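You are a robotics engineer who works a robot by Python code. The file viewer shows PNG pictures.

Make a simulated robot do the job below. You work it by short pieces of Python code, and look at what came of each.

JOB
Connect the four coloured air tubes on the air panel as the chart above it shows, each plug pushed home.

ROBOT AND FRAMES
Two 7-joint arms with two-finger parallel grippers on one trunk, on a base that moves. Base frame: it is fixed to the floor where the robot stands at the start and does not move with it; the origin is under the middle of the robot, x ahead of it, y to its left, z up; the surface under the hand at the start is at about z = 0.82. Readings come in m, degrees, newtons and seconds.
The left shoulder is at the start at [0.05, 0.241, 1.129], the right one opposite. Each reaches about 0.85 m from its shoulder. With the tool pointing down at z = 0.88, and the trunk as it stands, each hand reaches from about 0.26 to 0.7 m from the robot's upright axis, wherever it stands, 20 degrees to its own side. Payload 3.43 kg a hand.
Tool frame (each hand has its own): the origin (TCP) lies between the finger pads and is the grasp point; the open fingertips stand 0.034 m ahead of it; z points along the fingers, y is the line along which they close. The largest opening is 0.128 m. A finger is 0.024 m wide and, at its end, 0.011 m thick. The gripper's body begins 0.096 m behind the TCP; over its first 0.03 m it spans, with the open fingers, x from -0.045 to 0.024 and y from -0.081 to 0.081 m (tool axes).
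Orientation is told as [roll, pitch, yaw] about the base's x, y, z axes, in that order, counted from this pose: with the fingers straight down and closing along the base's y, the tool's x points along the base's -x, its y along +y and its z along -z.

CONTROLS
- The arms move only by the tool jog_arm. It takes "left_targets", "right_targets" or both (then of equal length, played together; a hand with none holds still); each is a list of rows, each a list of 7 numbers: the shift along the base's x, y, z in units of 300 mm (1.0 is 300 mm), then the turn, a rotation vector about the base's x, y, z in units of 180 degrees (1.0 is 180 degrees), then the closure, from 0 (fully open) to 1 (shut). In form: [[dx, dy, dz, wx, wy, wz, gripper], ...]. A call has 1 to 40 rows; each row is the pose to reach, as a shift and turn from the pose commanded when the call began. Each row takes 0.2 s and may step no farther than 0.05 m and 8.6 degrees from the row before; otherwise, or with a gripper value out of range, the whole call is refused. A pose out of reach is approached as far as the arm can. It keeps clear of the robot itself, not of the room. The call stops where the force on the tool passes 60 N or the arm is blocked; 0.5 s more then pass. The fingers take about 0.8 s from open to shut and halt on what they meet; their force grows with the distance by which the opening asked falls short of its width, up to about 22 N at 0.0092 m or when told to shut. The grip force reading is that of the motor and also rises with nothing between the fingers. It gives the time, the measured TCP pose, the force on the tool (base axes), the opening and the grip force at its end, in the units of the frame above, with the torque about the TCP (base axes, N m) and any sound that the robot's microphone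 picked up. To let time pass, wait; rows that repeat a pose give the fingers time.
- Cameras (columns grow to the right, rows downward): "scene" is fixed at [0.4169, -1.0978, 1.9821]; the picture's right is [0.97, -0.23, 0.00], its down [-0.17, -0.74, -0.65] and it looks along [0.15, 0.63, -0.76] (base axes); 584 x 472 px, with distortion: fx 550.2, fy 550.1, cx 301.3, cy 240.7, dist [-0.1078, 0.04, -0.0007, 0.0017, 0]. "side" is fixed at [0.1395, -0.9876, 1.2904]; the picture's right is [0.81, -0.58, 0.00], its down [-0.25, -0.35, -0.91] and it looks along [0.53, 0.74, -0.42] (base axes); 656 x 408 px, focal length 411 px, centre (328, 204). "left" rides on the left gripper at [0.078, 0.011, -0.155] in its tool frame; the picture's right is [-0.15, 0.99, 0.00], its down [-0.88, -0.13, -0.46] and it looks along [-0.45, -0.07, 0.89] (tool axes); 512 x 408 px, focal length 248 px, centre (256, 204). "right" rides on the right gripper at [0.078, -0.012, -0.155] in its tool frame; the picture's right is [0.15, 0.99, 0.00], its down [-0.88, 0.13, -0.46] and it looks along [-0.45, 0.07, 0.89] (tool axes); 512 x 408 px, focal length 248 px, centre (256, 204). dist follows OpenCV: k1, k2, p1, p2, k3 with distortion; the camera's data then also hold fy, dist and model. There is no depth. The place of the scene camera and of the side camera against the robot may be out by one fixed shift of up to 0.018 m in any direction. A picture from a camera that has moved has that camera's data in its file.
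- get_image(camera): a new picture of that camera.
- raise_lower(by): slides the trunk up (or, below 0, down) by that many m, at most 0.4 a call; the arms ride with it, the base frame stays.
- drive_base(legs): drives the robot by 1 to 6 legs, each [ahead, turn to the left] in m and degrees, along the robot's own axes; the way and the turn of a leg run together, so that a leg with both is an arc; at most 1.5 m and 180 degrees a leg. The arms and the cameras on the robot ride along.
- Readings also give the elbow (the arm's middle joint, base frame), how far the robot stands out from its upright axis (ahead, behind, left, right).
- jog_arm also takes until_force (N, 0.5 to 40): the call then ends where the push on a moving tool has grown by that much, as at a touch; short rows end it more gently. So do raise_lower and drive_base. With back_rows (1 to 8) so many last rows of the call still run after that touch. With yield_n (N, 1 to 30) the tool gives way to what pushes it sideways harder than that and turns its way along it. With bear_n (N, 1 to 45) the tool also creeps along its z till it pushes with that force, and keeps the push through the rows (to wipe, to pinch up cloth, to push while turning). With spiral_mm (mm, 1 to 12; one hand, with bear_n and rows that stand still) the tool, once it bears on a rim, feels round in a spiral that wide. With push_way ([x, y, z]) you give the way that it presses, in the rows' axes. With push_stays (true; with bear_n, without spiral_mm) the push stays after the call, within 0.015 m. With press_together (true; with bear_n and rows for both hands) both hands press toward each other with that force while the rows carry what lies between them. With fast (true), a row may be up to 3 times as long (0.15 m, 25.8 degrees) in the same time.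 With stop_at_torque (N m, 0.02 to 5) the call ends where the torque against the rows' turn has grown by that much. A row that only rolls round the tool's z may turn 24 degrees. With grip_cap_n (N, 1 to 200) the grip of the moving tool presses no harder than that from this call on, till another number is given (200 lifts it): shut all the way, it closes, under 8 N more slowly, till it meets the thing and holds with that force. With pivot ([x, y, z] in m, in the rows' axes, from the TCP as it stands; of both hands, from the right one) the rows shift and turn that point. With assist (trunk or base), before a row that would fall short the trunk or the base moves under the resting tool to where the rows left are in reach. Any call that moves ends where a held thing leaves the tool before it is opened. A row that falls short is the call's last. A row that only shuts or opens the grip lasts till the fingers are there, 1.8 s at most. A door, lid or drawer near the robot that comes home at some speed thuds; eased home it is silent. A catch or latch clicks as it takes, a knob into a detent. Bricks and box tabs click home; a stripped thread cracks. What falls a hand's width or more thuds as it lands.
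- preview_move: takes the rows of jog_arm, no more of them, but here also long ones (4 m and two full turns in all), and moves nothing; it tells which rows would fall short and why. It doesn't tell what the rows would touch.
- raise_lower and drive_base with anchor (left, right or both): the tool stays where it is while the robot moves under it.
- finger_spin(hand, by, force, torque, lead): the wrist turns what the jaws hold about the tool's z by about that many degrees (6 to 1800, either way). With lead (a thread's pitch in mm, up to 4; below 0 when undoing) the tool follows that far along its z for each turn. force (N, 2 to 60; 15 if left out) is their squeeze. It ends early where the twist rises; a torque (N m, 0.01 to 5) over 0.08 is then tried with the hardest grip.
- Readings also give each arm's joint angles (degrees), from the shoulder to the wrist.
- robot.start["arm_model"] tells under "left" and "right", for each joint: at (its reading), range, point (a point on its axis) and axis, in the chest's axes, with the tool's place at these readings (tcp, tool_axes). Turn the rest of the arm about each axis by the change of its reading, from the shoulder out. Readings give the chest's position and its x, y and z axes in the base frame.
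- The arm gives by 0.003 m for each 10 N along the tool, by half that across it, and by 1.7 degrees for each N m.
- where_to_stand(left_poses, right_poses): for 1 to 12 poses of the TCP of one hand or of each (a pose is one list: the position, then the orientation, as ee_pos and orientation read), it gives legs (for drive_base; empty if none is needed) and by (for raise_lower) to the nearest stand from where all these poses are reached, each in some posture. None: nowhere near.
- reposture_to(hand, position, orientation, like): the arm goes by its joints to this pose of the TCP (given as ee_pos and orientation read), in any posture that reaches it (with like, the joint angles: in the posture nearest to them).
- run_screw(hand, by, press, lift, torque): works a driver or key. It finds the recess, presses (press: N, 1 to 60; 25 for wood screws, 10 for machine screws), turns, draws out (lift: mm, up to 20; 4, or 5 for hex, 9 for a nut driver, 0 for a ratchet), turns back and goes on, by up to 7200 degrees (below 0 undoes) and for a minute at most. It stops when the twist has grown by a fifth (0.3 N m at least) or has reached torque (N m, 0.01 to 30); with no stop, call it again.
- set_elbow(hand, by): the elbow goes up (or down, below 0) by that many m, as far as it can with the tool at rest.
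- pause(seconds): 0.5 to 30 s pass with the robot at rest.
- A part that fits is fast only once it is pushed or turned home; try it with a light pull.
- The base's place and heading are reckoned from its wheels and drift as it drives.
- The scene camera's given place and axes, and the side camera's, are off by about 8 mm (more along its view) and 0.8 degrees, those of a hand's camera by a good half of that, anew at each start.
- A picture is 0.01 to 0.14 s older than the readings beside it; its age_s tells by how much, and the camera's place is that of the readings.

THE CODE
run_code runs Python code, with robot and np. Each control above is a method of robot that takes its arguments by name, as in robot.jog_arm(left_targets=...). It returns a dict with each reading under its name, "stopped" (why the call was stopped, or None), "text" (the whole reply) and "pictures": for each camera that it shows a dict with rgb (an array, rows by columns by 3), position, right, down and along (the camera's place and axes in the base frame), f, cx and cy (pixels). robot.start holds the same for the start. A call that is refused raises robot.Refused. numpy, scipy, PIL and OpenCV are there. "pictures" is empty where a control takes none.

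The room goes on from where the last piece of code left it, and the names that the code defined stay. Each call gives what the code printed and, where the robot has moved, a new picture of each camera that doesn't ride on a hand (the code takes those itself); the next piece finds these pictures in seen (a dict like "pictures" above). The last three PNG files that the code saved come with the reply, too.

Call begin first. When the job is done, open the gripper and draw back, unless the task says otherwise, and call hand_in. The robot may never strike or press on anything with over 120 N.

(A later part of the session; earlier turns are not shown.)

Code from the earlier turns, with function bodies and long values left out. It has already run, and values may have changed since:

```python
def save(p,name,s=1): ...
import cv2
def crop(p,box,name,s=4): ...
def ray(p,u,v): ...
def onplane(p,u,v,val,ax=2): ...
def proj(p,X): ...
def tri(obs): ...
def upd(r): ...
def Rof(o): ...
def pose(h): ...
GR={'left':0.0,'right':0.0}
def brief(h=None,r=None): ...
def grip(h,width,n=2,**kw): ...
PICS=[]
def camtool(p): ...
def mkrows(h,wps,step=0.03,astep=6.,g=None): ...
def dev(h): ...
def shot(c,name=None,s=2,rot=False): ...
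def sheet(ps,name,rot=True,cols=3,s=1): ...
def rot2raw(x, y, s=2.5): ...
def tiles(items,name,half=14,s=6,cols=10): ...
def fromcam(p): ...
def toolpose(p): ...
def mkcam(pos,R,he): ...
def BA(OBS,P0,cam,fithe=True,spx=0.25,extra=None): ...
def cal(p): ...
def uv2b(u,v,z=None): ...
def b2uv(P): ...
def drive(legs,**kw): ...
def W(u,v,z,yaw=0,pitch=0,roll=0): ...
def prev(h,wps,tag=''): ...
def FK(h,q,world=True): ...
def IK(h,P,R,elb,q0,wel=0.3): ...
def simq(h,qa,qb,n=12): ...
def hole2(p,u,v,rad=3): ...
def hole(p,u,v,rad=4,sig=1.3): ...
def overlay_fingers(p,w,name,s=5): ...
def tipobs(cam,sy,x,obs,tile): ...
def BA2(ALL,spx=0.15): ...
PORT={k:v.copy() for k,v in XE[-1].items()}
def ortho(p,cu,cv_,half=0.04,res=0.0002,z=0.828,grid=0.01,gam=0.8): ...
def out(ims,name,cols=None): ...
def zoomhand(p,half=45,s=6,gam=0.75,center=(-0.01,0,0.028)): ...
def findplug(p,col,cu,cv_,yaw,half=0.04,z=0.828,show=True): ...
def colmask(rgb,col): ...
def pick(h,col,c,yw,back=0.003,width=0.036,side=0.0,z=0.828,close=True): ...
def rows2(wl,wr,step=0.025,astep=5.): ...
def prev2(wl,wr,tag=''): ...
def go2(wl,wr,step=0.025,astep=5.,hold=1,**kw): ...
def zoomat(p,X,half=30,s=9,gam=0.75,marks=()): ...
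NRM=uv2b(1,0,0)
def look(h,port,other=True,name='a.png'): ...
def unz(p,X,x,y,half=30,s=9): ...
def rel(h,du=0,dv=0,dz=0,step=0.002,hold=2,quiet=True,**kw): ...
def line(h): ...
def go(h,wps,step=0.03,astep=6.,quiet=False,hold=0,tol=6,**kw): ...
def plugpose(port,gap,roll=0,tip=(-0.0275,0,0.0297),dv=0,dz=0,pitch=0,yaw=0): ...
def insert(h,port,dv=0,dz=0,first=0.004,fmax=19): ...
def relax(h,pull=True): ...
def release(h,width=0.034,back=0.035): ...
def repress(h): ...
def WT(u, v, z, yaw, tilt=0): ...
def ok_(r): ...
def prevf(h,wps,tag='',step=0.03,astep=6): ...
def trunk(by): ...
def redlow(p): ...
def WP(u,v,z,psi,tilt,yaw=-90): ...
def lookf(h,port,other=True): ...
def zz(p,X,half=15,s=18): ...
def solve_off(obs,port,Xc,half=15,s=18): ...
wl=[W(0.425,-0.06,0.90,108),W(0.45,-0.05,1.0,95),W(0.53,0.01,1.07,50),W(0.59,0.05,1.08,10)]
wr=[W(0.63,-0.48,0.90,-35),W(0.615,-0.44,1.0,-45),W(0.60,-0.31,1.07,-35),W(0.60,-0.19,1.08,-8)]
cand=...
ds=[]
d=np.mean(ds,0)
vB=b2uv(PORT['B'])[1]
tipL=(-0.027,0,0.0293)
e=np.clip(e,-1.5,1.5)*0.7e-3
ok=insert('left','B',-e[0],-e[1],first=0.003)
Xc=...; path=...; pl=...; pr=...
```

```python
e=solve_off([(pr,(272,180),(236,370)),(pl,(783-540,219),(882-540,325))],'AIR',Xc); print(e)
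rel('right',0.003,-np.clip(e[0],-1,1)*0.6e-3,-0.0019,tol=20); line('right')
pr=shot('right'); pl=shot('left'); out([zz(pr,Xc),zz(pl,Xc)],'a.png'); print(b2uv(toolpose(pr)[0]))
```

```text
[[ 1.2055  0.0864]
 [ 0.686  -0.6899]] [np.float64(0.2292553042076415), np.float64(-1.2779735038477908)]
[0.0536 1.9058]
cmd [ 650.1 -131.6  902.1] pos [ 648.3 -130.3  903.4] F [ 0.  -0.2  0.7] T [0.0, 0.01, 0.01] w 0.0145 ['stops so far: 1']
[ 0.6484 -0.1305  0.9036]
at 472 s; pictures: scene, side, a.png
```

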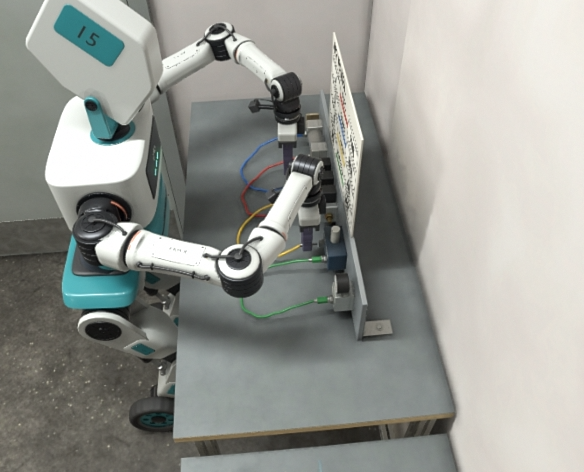

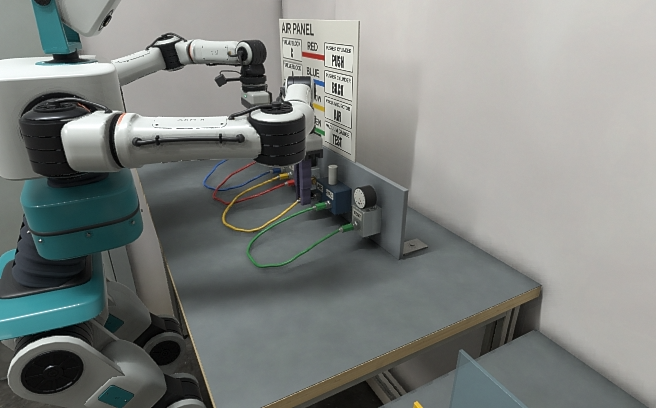

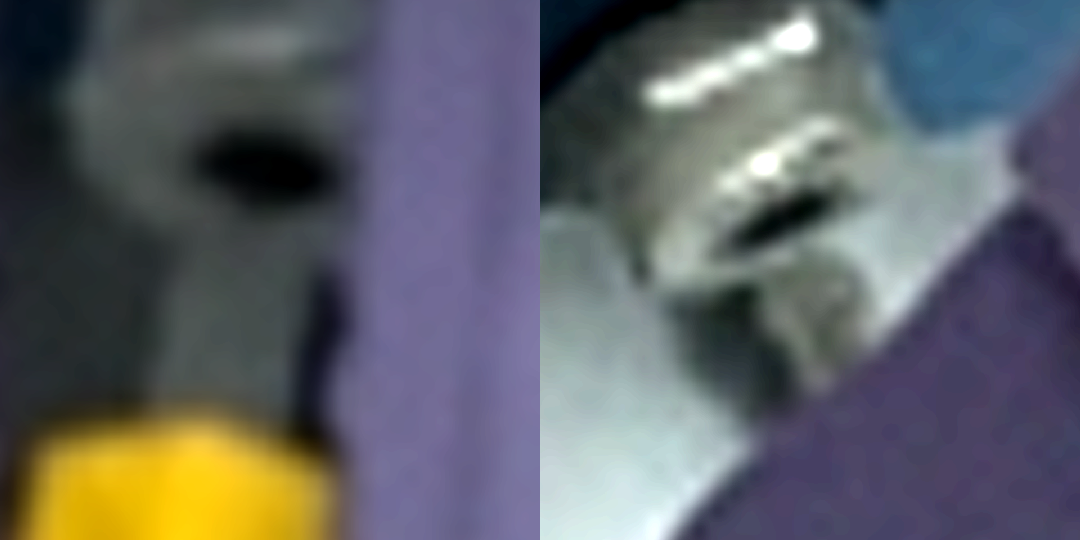

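```python
e=solve_off([(pr,(266,168),(230,350)),(pl,(778-540,220),(826-540,320))],'AIR',Xc); print(e)
e=np.clip(e,-1.5,1.5)*0.7e-3
ok=insert('right','AIR',-e[0],-e[1],first=0.002)
p=look('right','AIR',other=False,name='b.png')
if ok:
    relax('right'); repress('right'); release('right',0.03)
```

```text
[[ 1.2329  0.0841]
 [ 0.6863 -0.6901]] [np.float64(0.319255411614759), np.float64(0.883216660809655)]
[ 0.3243 -0.9574]
cmd [ 652.1 -131.8  902.7] pos [ 649.3 -131.   903.8] F [0.3 0.4 0.1] T [0.01, 0.03, 0.0] w 0.0145 ['stops so far: 1']
cmd [ 654.1 -131.8  902.7] pos [ 652.8 -130.7  903.9] F [ 0.7 -0.9 -0.5] T [0.04, 0.02, 0.0] w 0.0145 ['stops so far: 1']
cmd [ 656.1 -131.8  902.7] pos [ 653.6 -131.1  905.3] F [-0.8 -1.4  0.3] T [-0.04, -0.05, -0.03] w 0.0145 ['stops so far: 1']
cmd [ 658.1 -131.8  902.7] pos [ 655.  -131.1  904.3] F [-1.7  0.3 -0.4] T [0.05, 0.07, -0.04] w 0.0145 ['stops so far: 1']
cmd [ 660.1 -131.8  902.7] pos [ 656.1 -131.   903.8] F [-4.2 -0.4 -0.1] T [-0.02, 0.11, 0.02] w 0.0145 ['stops so far: 1']
cmd [ 662.1 -131.8  902.7] pos [ 659.1 -129.5  903.5] F [-3.1 -0.2 -0.2] T [0.01, 0.1, 0.01] w 0.0145 ['stops so far: 1']
cmd [ 664.1 -131.8  902.7] pos [ 659.6 -130.3  903.6] F [-4.3  0.   0.6] T [0.06, 0.14, 0.01] w 0.0145 ['stops so far: 1']
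cmd [ 666.1 -131.8  902.7] pos [ 660.5 -130.8  904. ] F [-7.6 -0.1  1. ] T [0.03, 0.18, 0.01] w 0.0145 ['stops so far: 1']
cmd [ 668.1 -131.8  902.7] pos [ 661.  -132.4  904.1] F [-10.2  -0.1   0.4] T [0.02, 0.27, -0.04] w 0.0145 ['stops so far: 1']
cmd [ 670.1 -131.8  902.7] pos [ 662.9 -131.1  903.5] F [-13.   -2.3   2.7] T [0.01, 0.3, -0.04] w 0.0145 ['stops so far: 1']
cmd [ 672.1 -131.8  902.7] pos [ 665.7 -131.   904.6] F [-10.3  -0.8   0.9] T [0.03, 0.3, 0.0] w 0.0145 ['heard: snap', 'stops so far: 1']
cmd [ 674.1 -131.8  902.7] pos [ 667.5 -131.8  903.9] F [-12.8   0.5  -1.1] T [0.05, 0.32, 0.0] w 0.0145 ['stops so far: 1']
cmd [ 676.1 -131.8  902.7] pos [ 667.6 -131.6  904. ] F [-16.6  -1.8   0.9] T [0.03, 0.36, -0.04] w 0.0145 ['stops so far: 1']
snapped True depth 0.014580844476219545
tool [ 0.6673 -0.1312  0.9045] cmd [ 0.6761 -0.1318  0.9027] port [ 0.6806 -0.1316  0.875 ]
cmd [ 669.1 -131.8  902.7] pos [ 667.1 -131.7  903.6] F [-1.4 -0.5  0.1] T [-0.01, 0.09, 0.04] w 0.0145 ['stops so far: 1']
cmd [ 668.5 -131.8  902.7] pos [ 667.  -131.7  903.6] F [-1.9 -0.2 -0.8] T [-0.04, 0.09, 0.04] w 0.0145 ['stops so far: 1']
cmd [ 665.8 -131.8  902.7] pos [ 666.4 -131.   903.4] F [ 3.4 -0.4 -0.7] T [-0.04, -0.05, 0.0] w 0.0145 ['stops so far: 1']
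pull 3.374903347428178 moved -0.5975989081762334
cmd [ 668.5 -131.8  902.7] pos [ 666.6 -131.2  903.5] F [ 0.8  2.  -2.6] T [0.07, 0.0, 0.07] w 0.0145 ['stops so far: 1']
cmd [ 673.5 -131.8  902.7] pos [ 666.2 -130.   904. ] F [-11.9  -0.    0.4] T [0.05, 0.22, -0.01] w 0.0145 ['stops so far: 1']
cmd [ 669.  -131.8  902.7] pos [ 665.9 -129.9  903.8] F [-3.9  0.7  0.4] T [0.04, 0.1, 0.0] w 0.0145 ['stops so far: 1']
right t 488.8 pos [0.6458, -0.2151, 0.904] ori [-0.1, -0.3, -7.2] F [0.3, -0.8, -0.5] T [-0.01, 0.0, 0.01] w 0.0297 gf 0.1 elb [0.4422, -0.4391, 1.1215] q [89.0, 22.4, -85.7, 80.9, -91.8, 93.7, -121.4]
   ["right joints allow a turn about the tool's z of: [290.0, -50.0]", 'stops so far: 1']
at 491 s; pictures: scene, side, b.png
```

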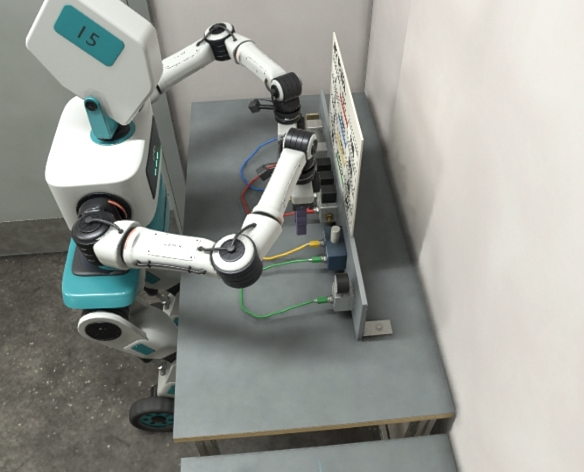

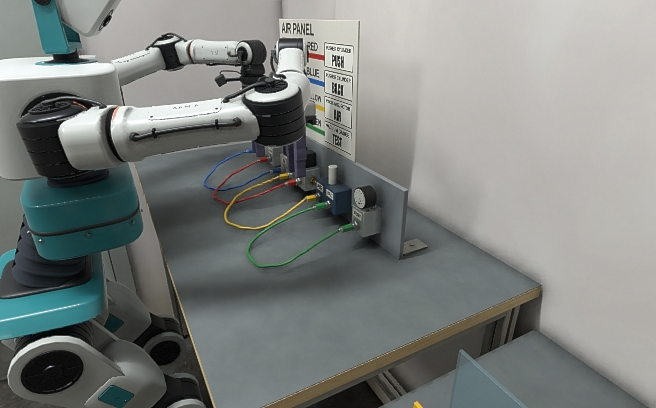

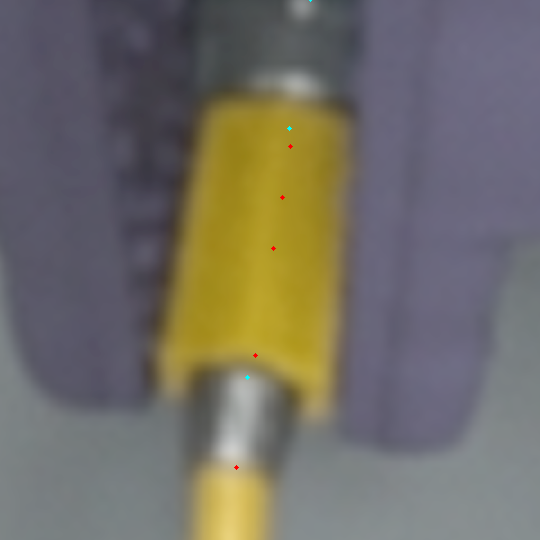

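```python
path=[W(0.58,-0.25,1.02,-10),W(0.54,-0.42,1.03,-20)]
if prevf('right',path): go('right',path,hold=0,quiet=True)
go('left',[W(0.62,0.10,1.0,0)],quiet=True)
GR['left']=0;GR['right']=0
upd(robot.jog_arm(left_targets=[[0,0,0,0,0,0,0.]]*5,right_targets=[[0,0,0,0,0,0,0.]]*5))
ins={}
for w,ks in [(W(0.645,0.265,0.99,0),('BACK','PUSH')),(W(0.645,0.045,0.99,0),('A','B','C')),(W(0.64,-0.16,0.99,0,0,-12),('AIR','VAC','TEST'))]:
    if prevf('left',[w]):
        go('left',[w],hold=1,quiet=True); p=shot('left')
        for k in ks:
            u,v,_=b2uv(PORT[k]); im=ortho(p,u-0.005,v,half=0.04,res=0.0002,z=0.877,grid=0,gam=0.7)
            cv2.putText(im,k,(5,20),0,0.7,(255,255,0),2); ins[k]=im
out([ins[k] for k in ins],'a.png',cols=4)
path=[W(0.56,0.0,1.04,0,-30)]
if prevf('left',path):
    go('left',path,hold=1,quiet=True); shot('left','b.png',2.5,True)
```

```text
every row is in reach
 every row is in reach
 every row is in reach
 every row is in reach
 every row is in reach
at 504 s; pictures: scene, side, a.png, b.png
```

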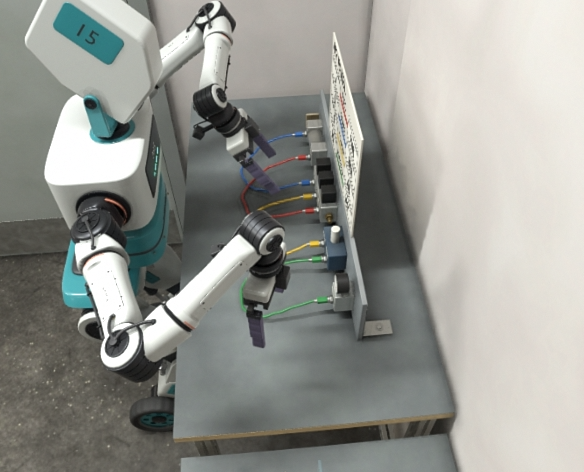

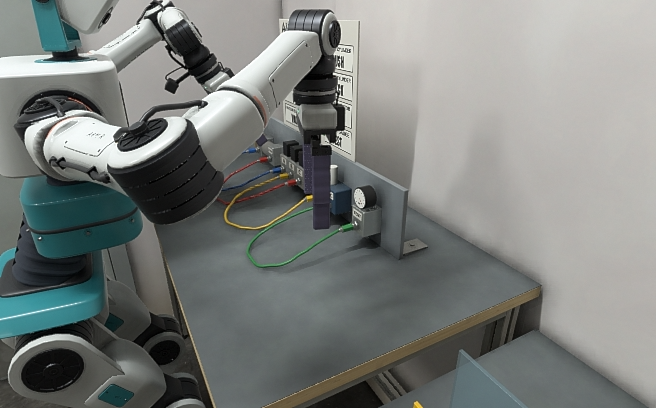

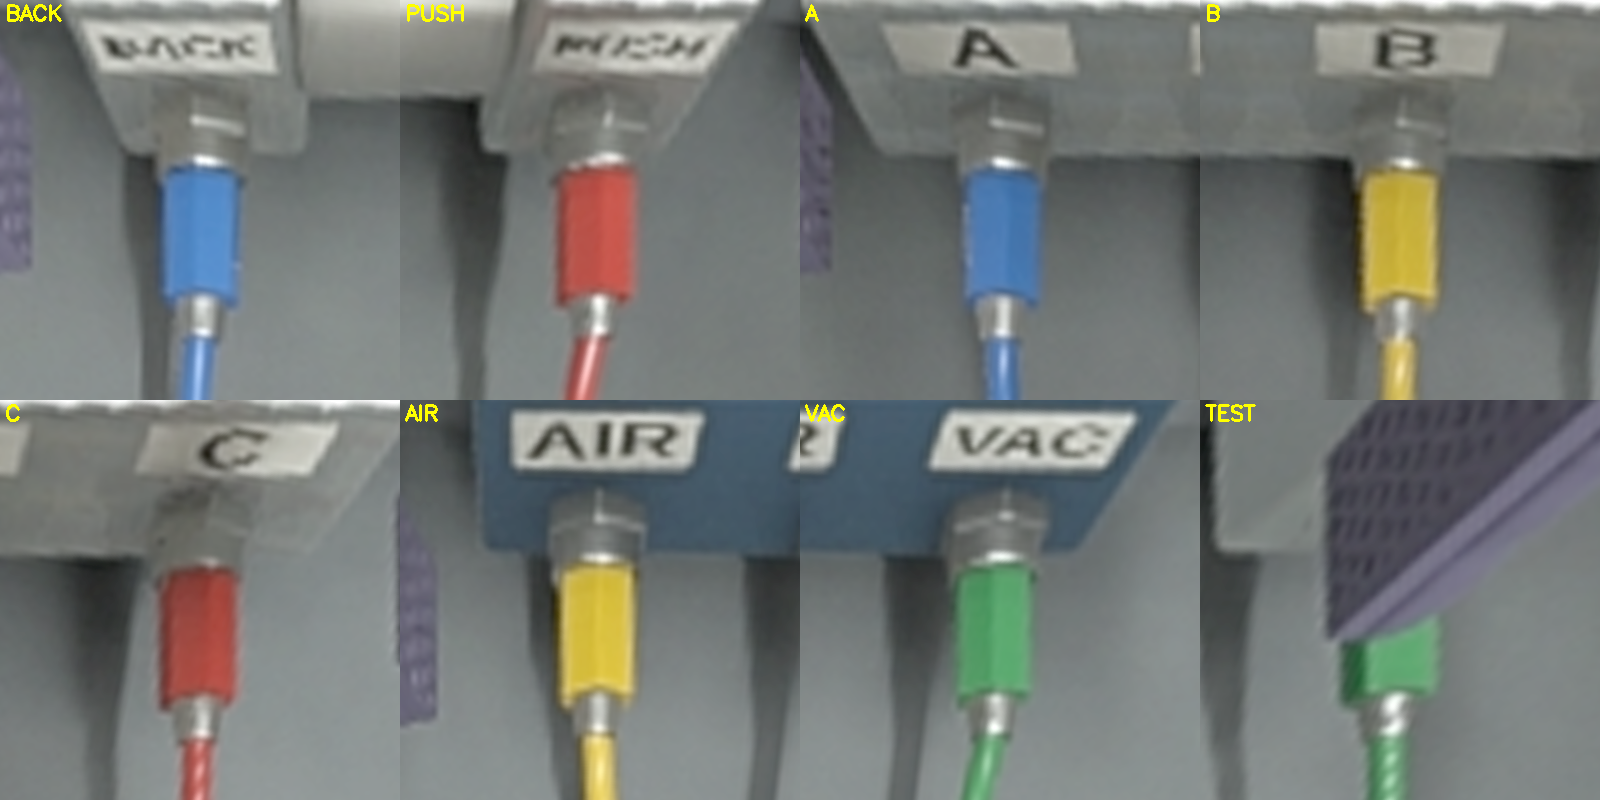

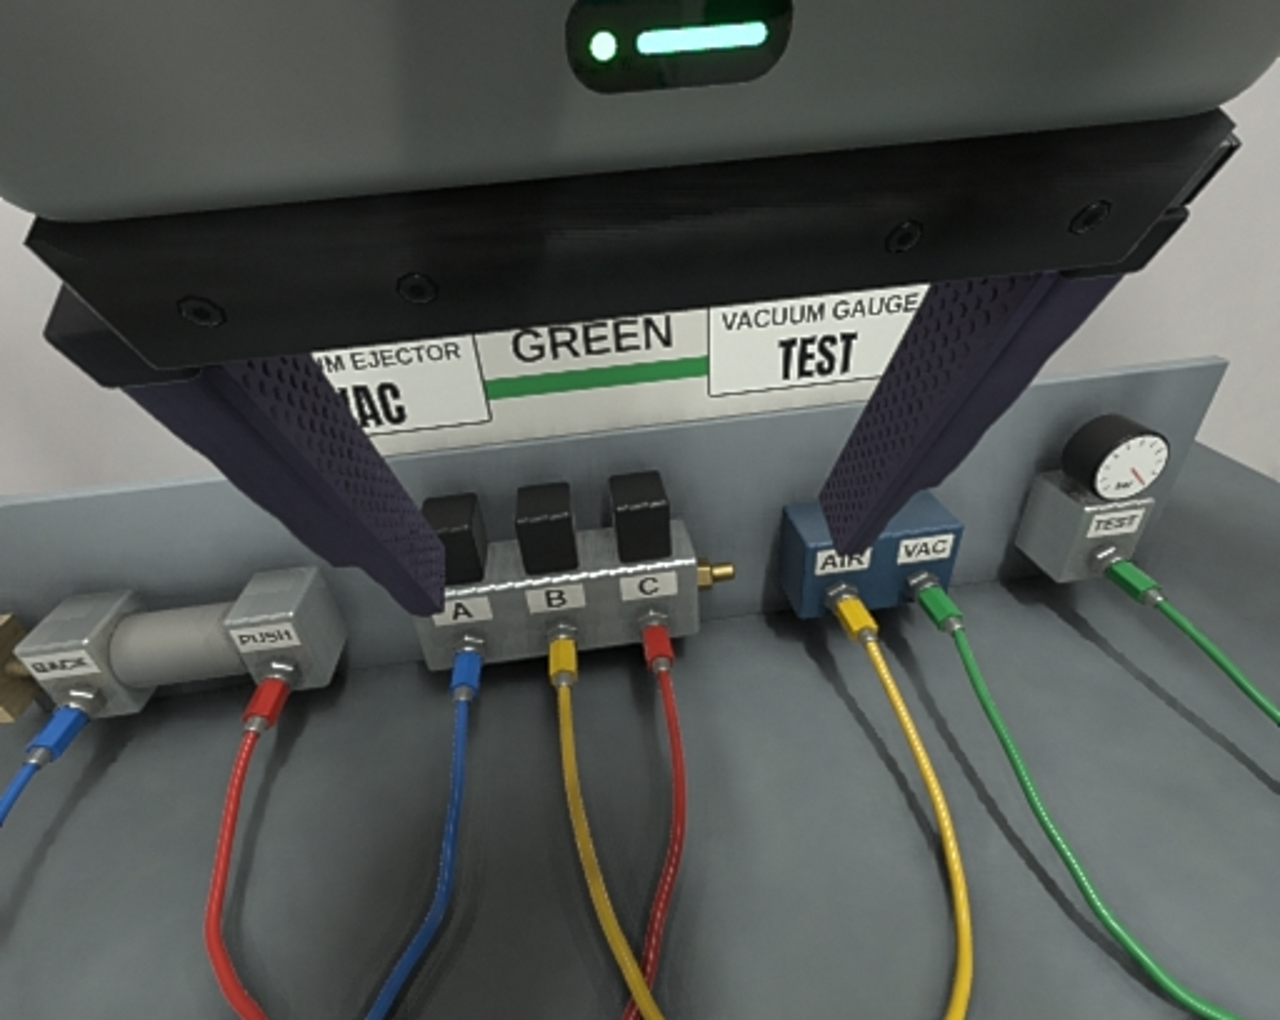

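```python
path=[W(0.52,0.15,1.10,0,-10)]
if prevf('left',path): go('left',path,quiet=True)
path=[W(0.53,-0.38,1.08,-10,-10)]
if prevf('right',path): go('right',path,quiet=True)
drive([[-0.14,0]])
upd(robot.pause(seconds=3)); brief()
crop(shot('side'),(170,10,430,290),'a.png',4)
```

```text
every row is in reach
 every row is in reach
t: 508.3
left_ee_pos: [0.3983, 0.0978, 1.1022]
left_orientation: [-0.2, -10.1, -7.4]
left_ft_force: [0.4, 0.2, -0.1]
left_wrist_torque: [0.0, 0.0, 0.03]
left_gripper_width: 0.128
left_grip_force: 0.0
left_joint angles: [122.9, 47.9, -86.3, 117.0, -66.5, 100.6, -108.4]
left_elbow: [0.298, 0.3874, 1.2515]
right_ee_pos: [0.3409, -0.428, 1.0815]
right_orientation: [0.0, -10.1, -17.5]
right_ft_force: [-1.0, 0.0, -0.4]
right_wrist_torque: [-0.02, -0.03, -0.03]
right_gripper_width: 0.1281
right_grip_force: 0.0
right_joint angles: [106.9, 71.7, -71.8, 116.2, -77.8, 112.4, -122.8]
right_elbow: [0.0967, -0.5848, 1.1687]
trunk travel left (down, up): [-0.301, 0.1]
robot x, y, heading: [0.0034, -0.0369, -7.5]
stands out: [0.41, 0.28, 0.518, 0.596]
chest position: [0.0065, -0.0387, 1.129]
chest axes: [[0.9924, -0.1233, 0.0002], [0.1233, 0.9924, 0.0], [-0.0002, 0.0, 1.0]]
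stops so far: 1
left t 511.3 pos [0.398, 0.0978, 1.1021] ori [-0.2, -10.1, -7.4] F [-0.5, -1.1, 0.5] T [-0.01, 0.0, -0.01] w 0.128 gf 0.1 elb [0.298, 0.3874, 1.2515] q [122.9, 47.9, -86.3, 117.0, -66.5, 100.6, -108.4]
right t 511.3 pos [0.3405, -0.4279, 1.0814] ori [0.0, -10.1, -17.5] F [0.1, 0.1, -0.1] T [0.01, 0.01, 0.0] w 0.1281 gf 0.0 elb [0.0976, -0.5864, 1.1666] q [106.9, 71.7, -71.8, 116.2, -77.8, 112.4, -122.8]
   ['stops so far: 1']
at 511 s; pictures: scene, side, a.png
```

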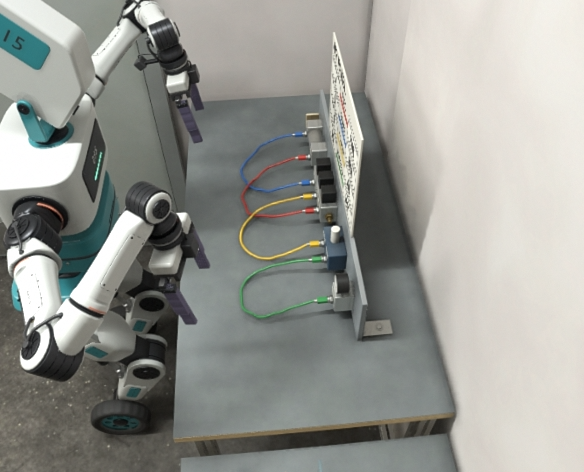

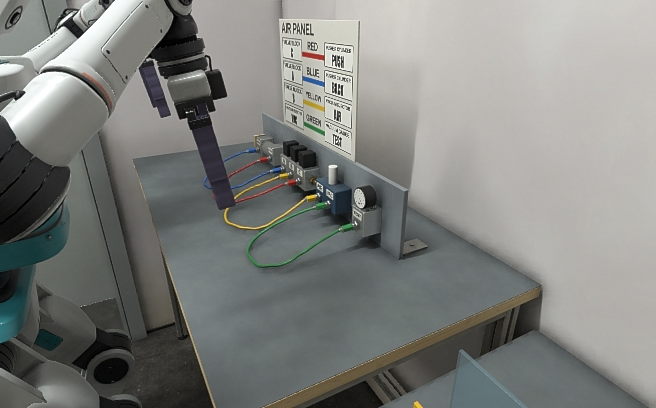

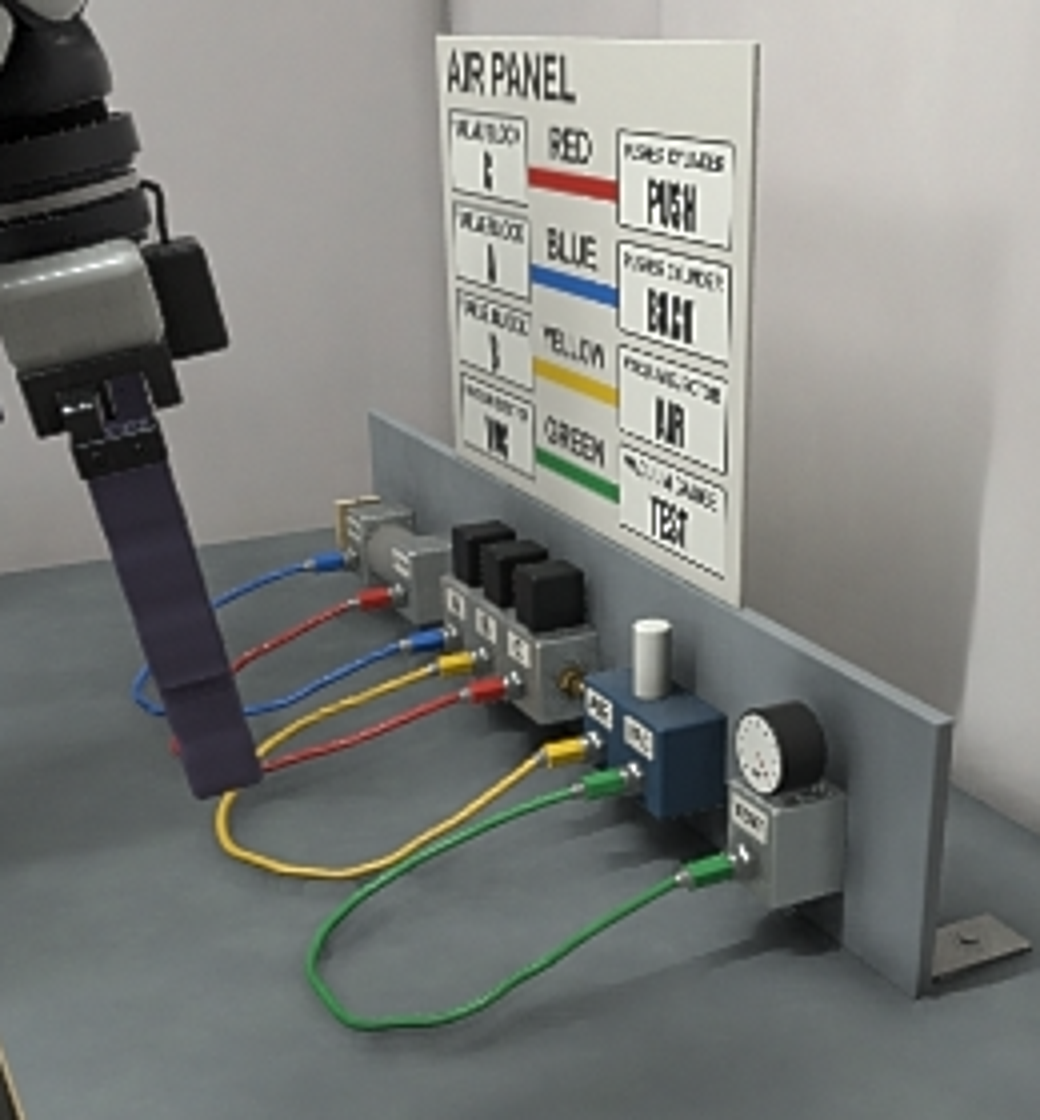

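Request:
hand_in()

```text
Handed in.
```

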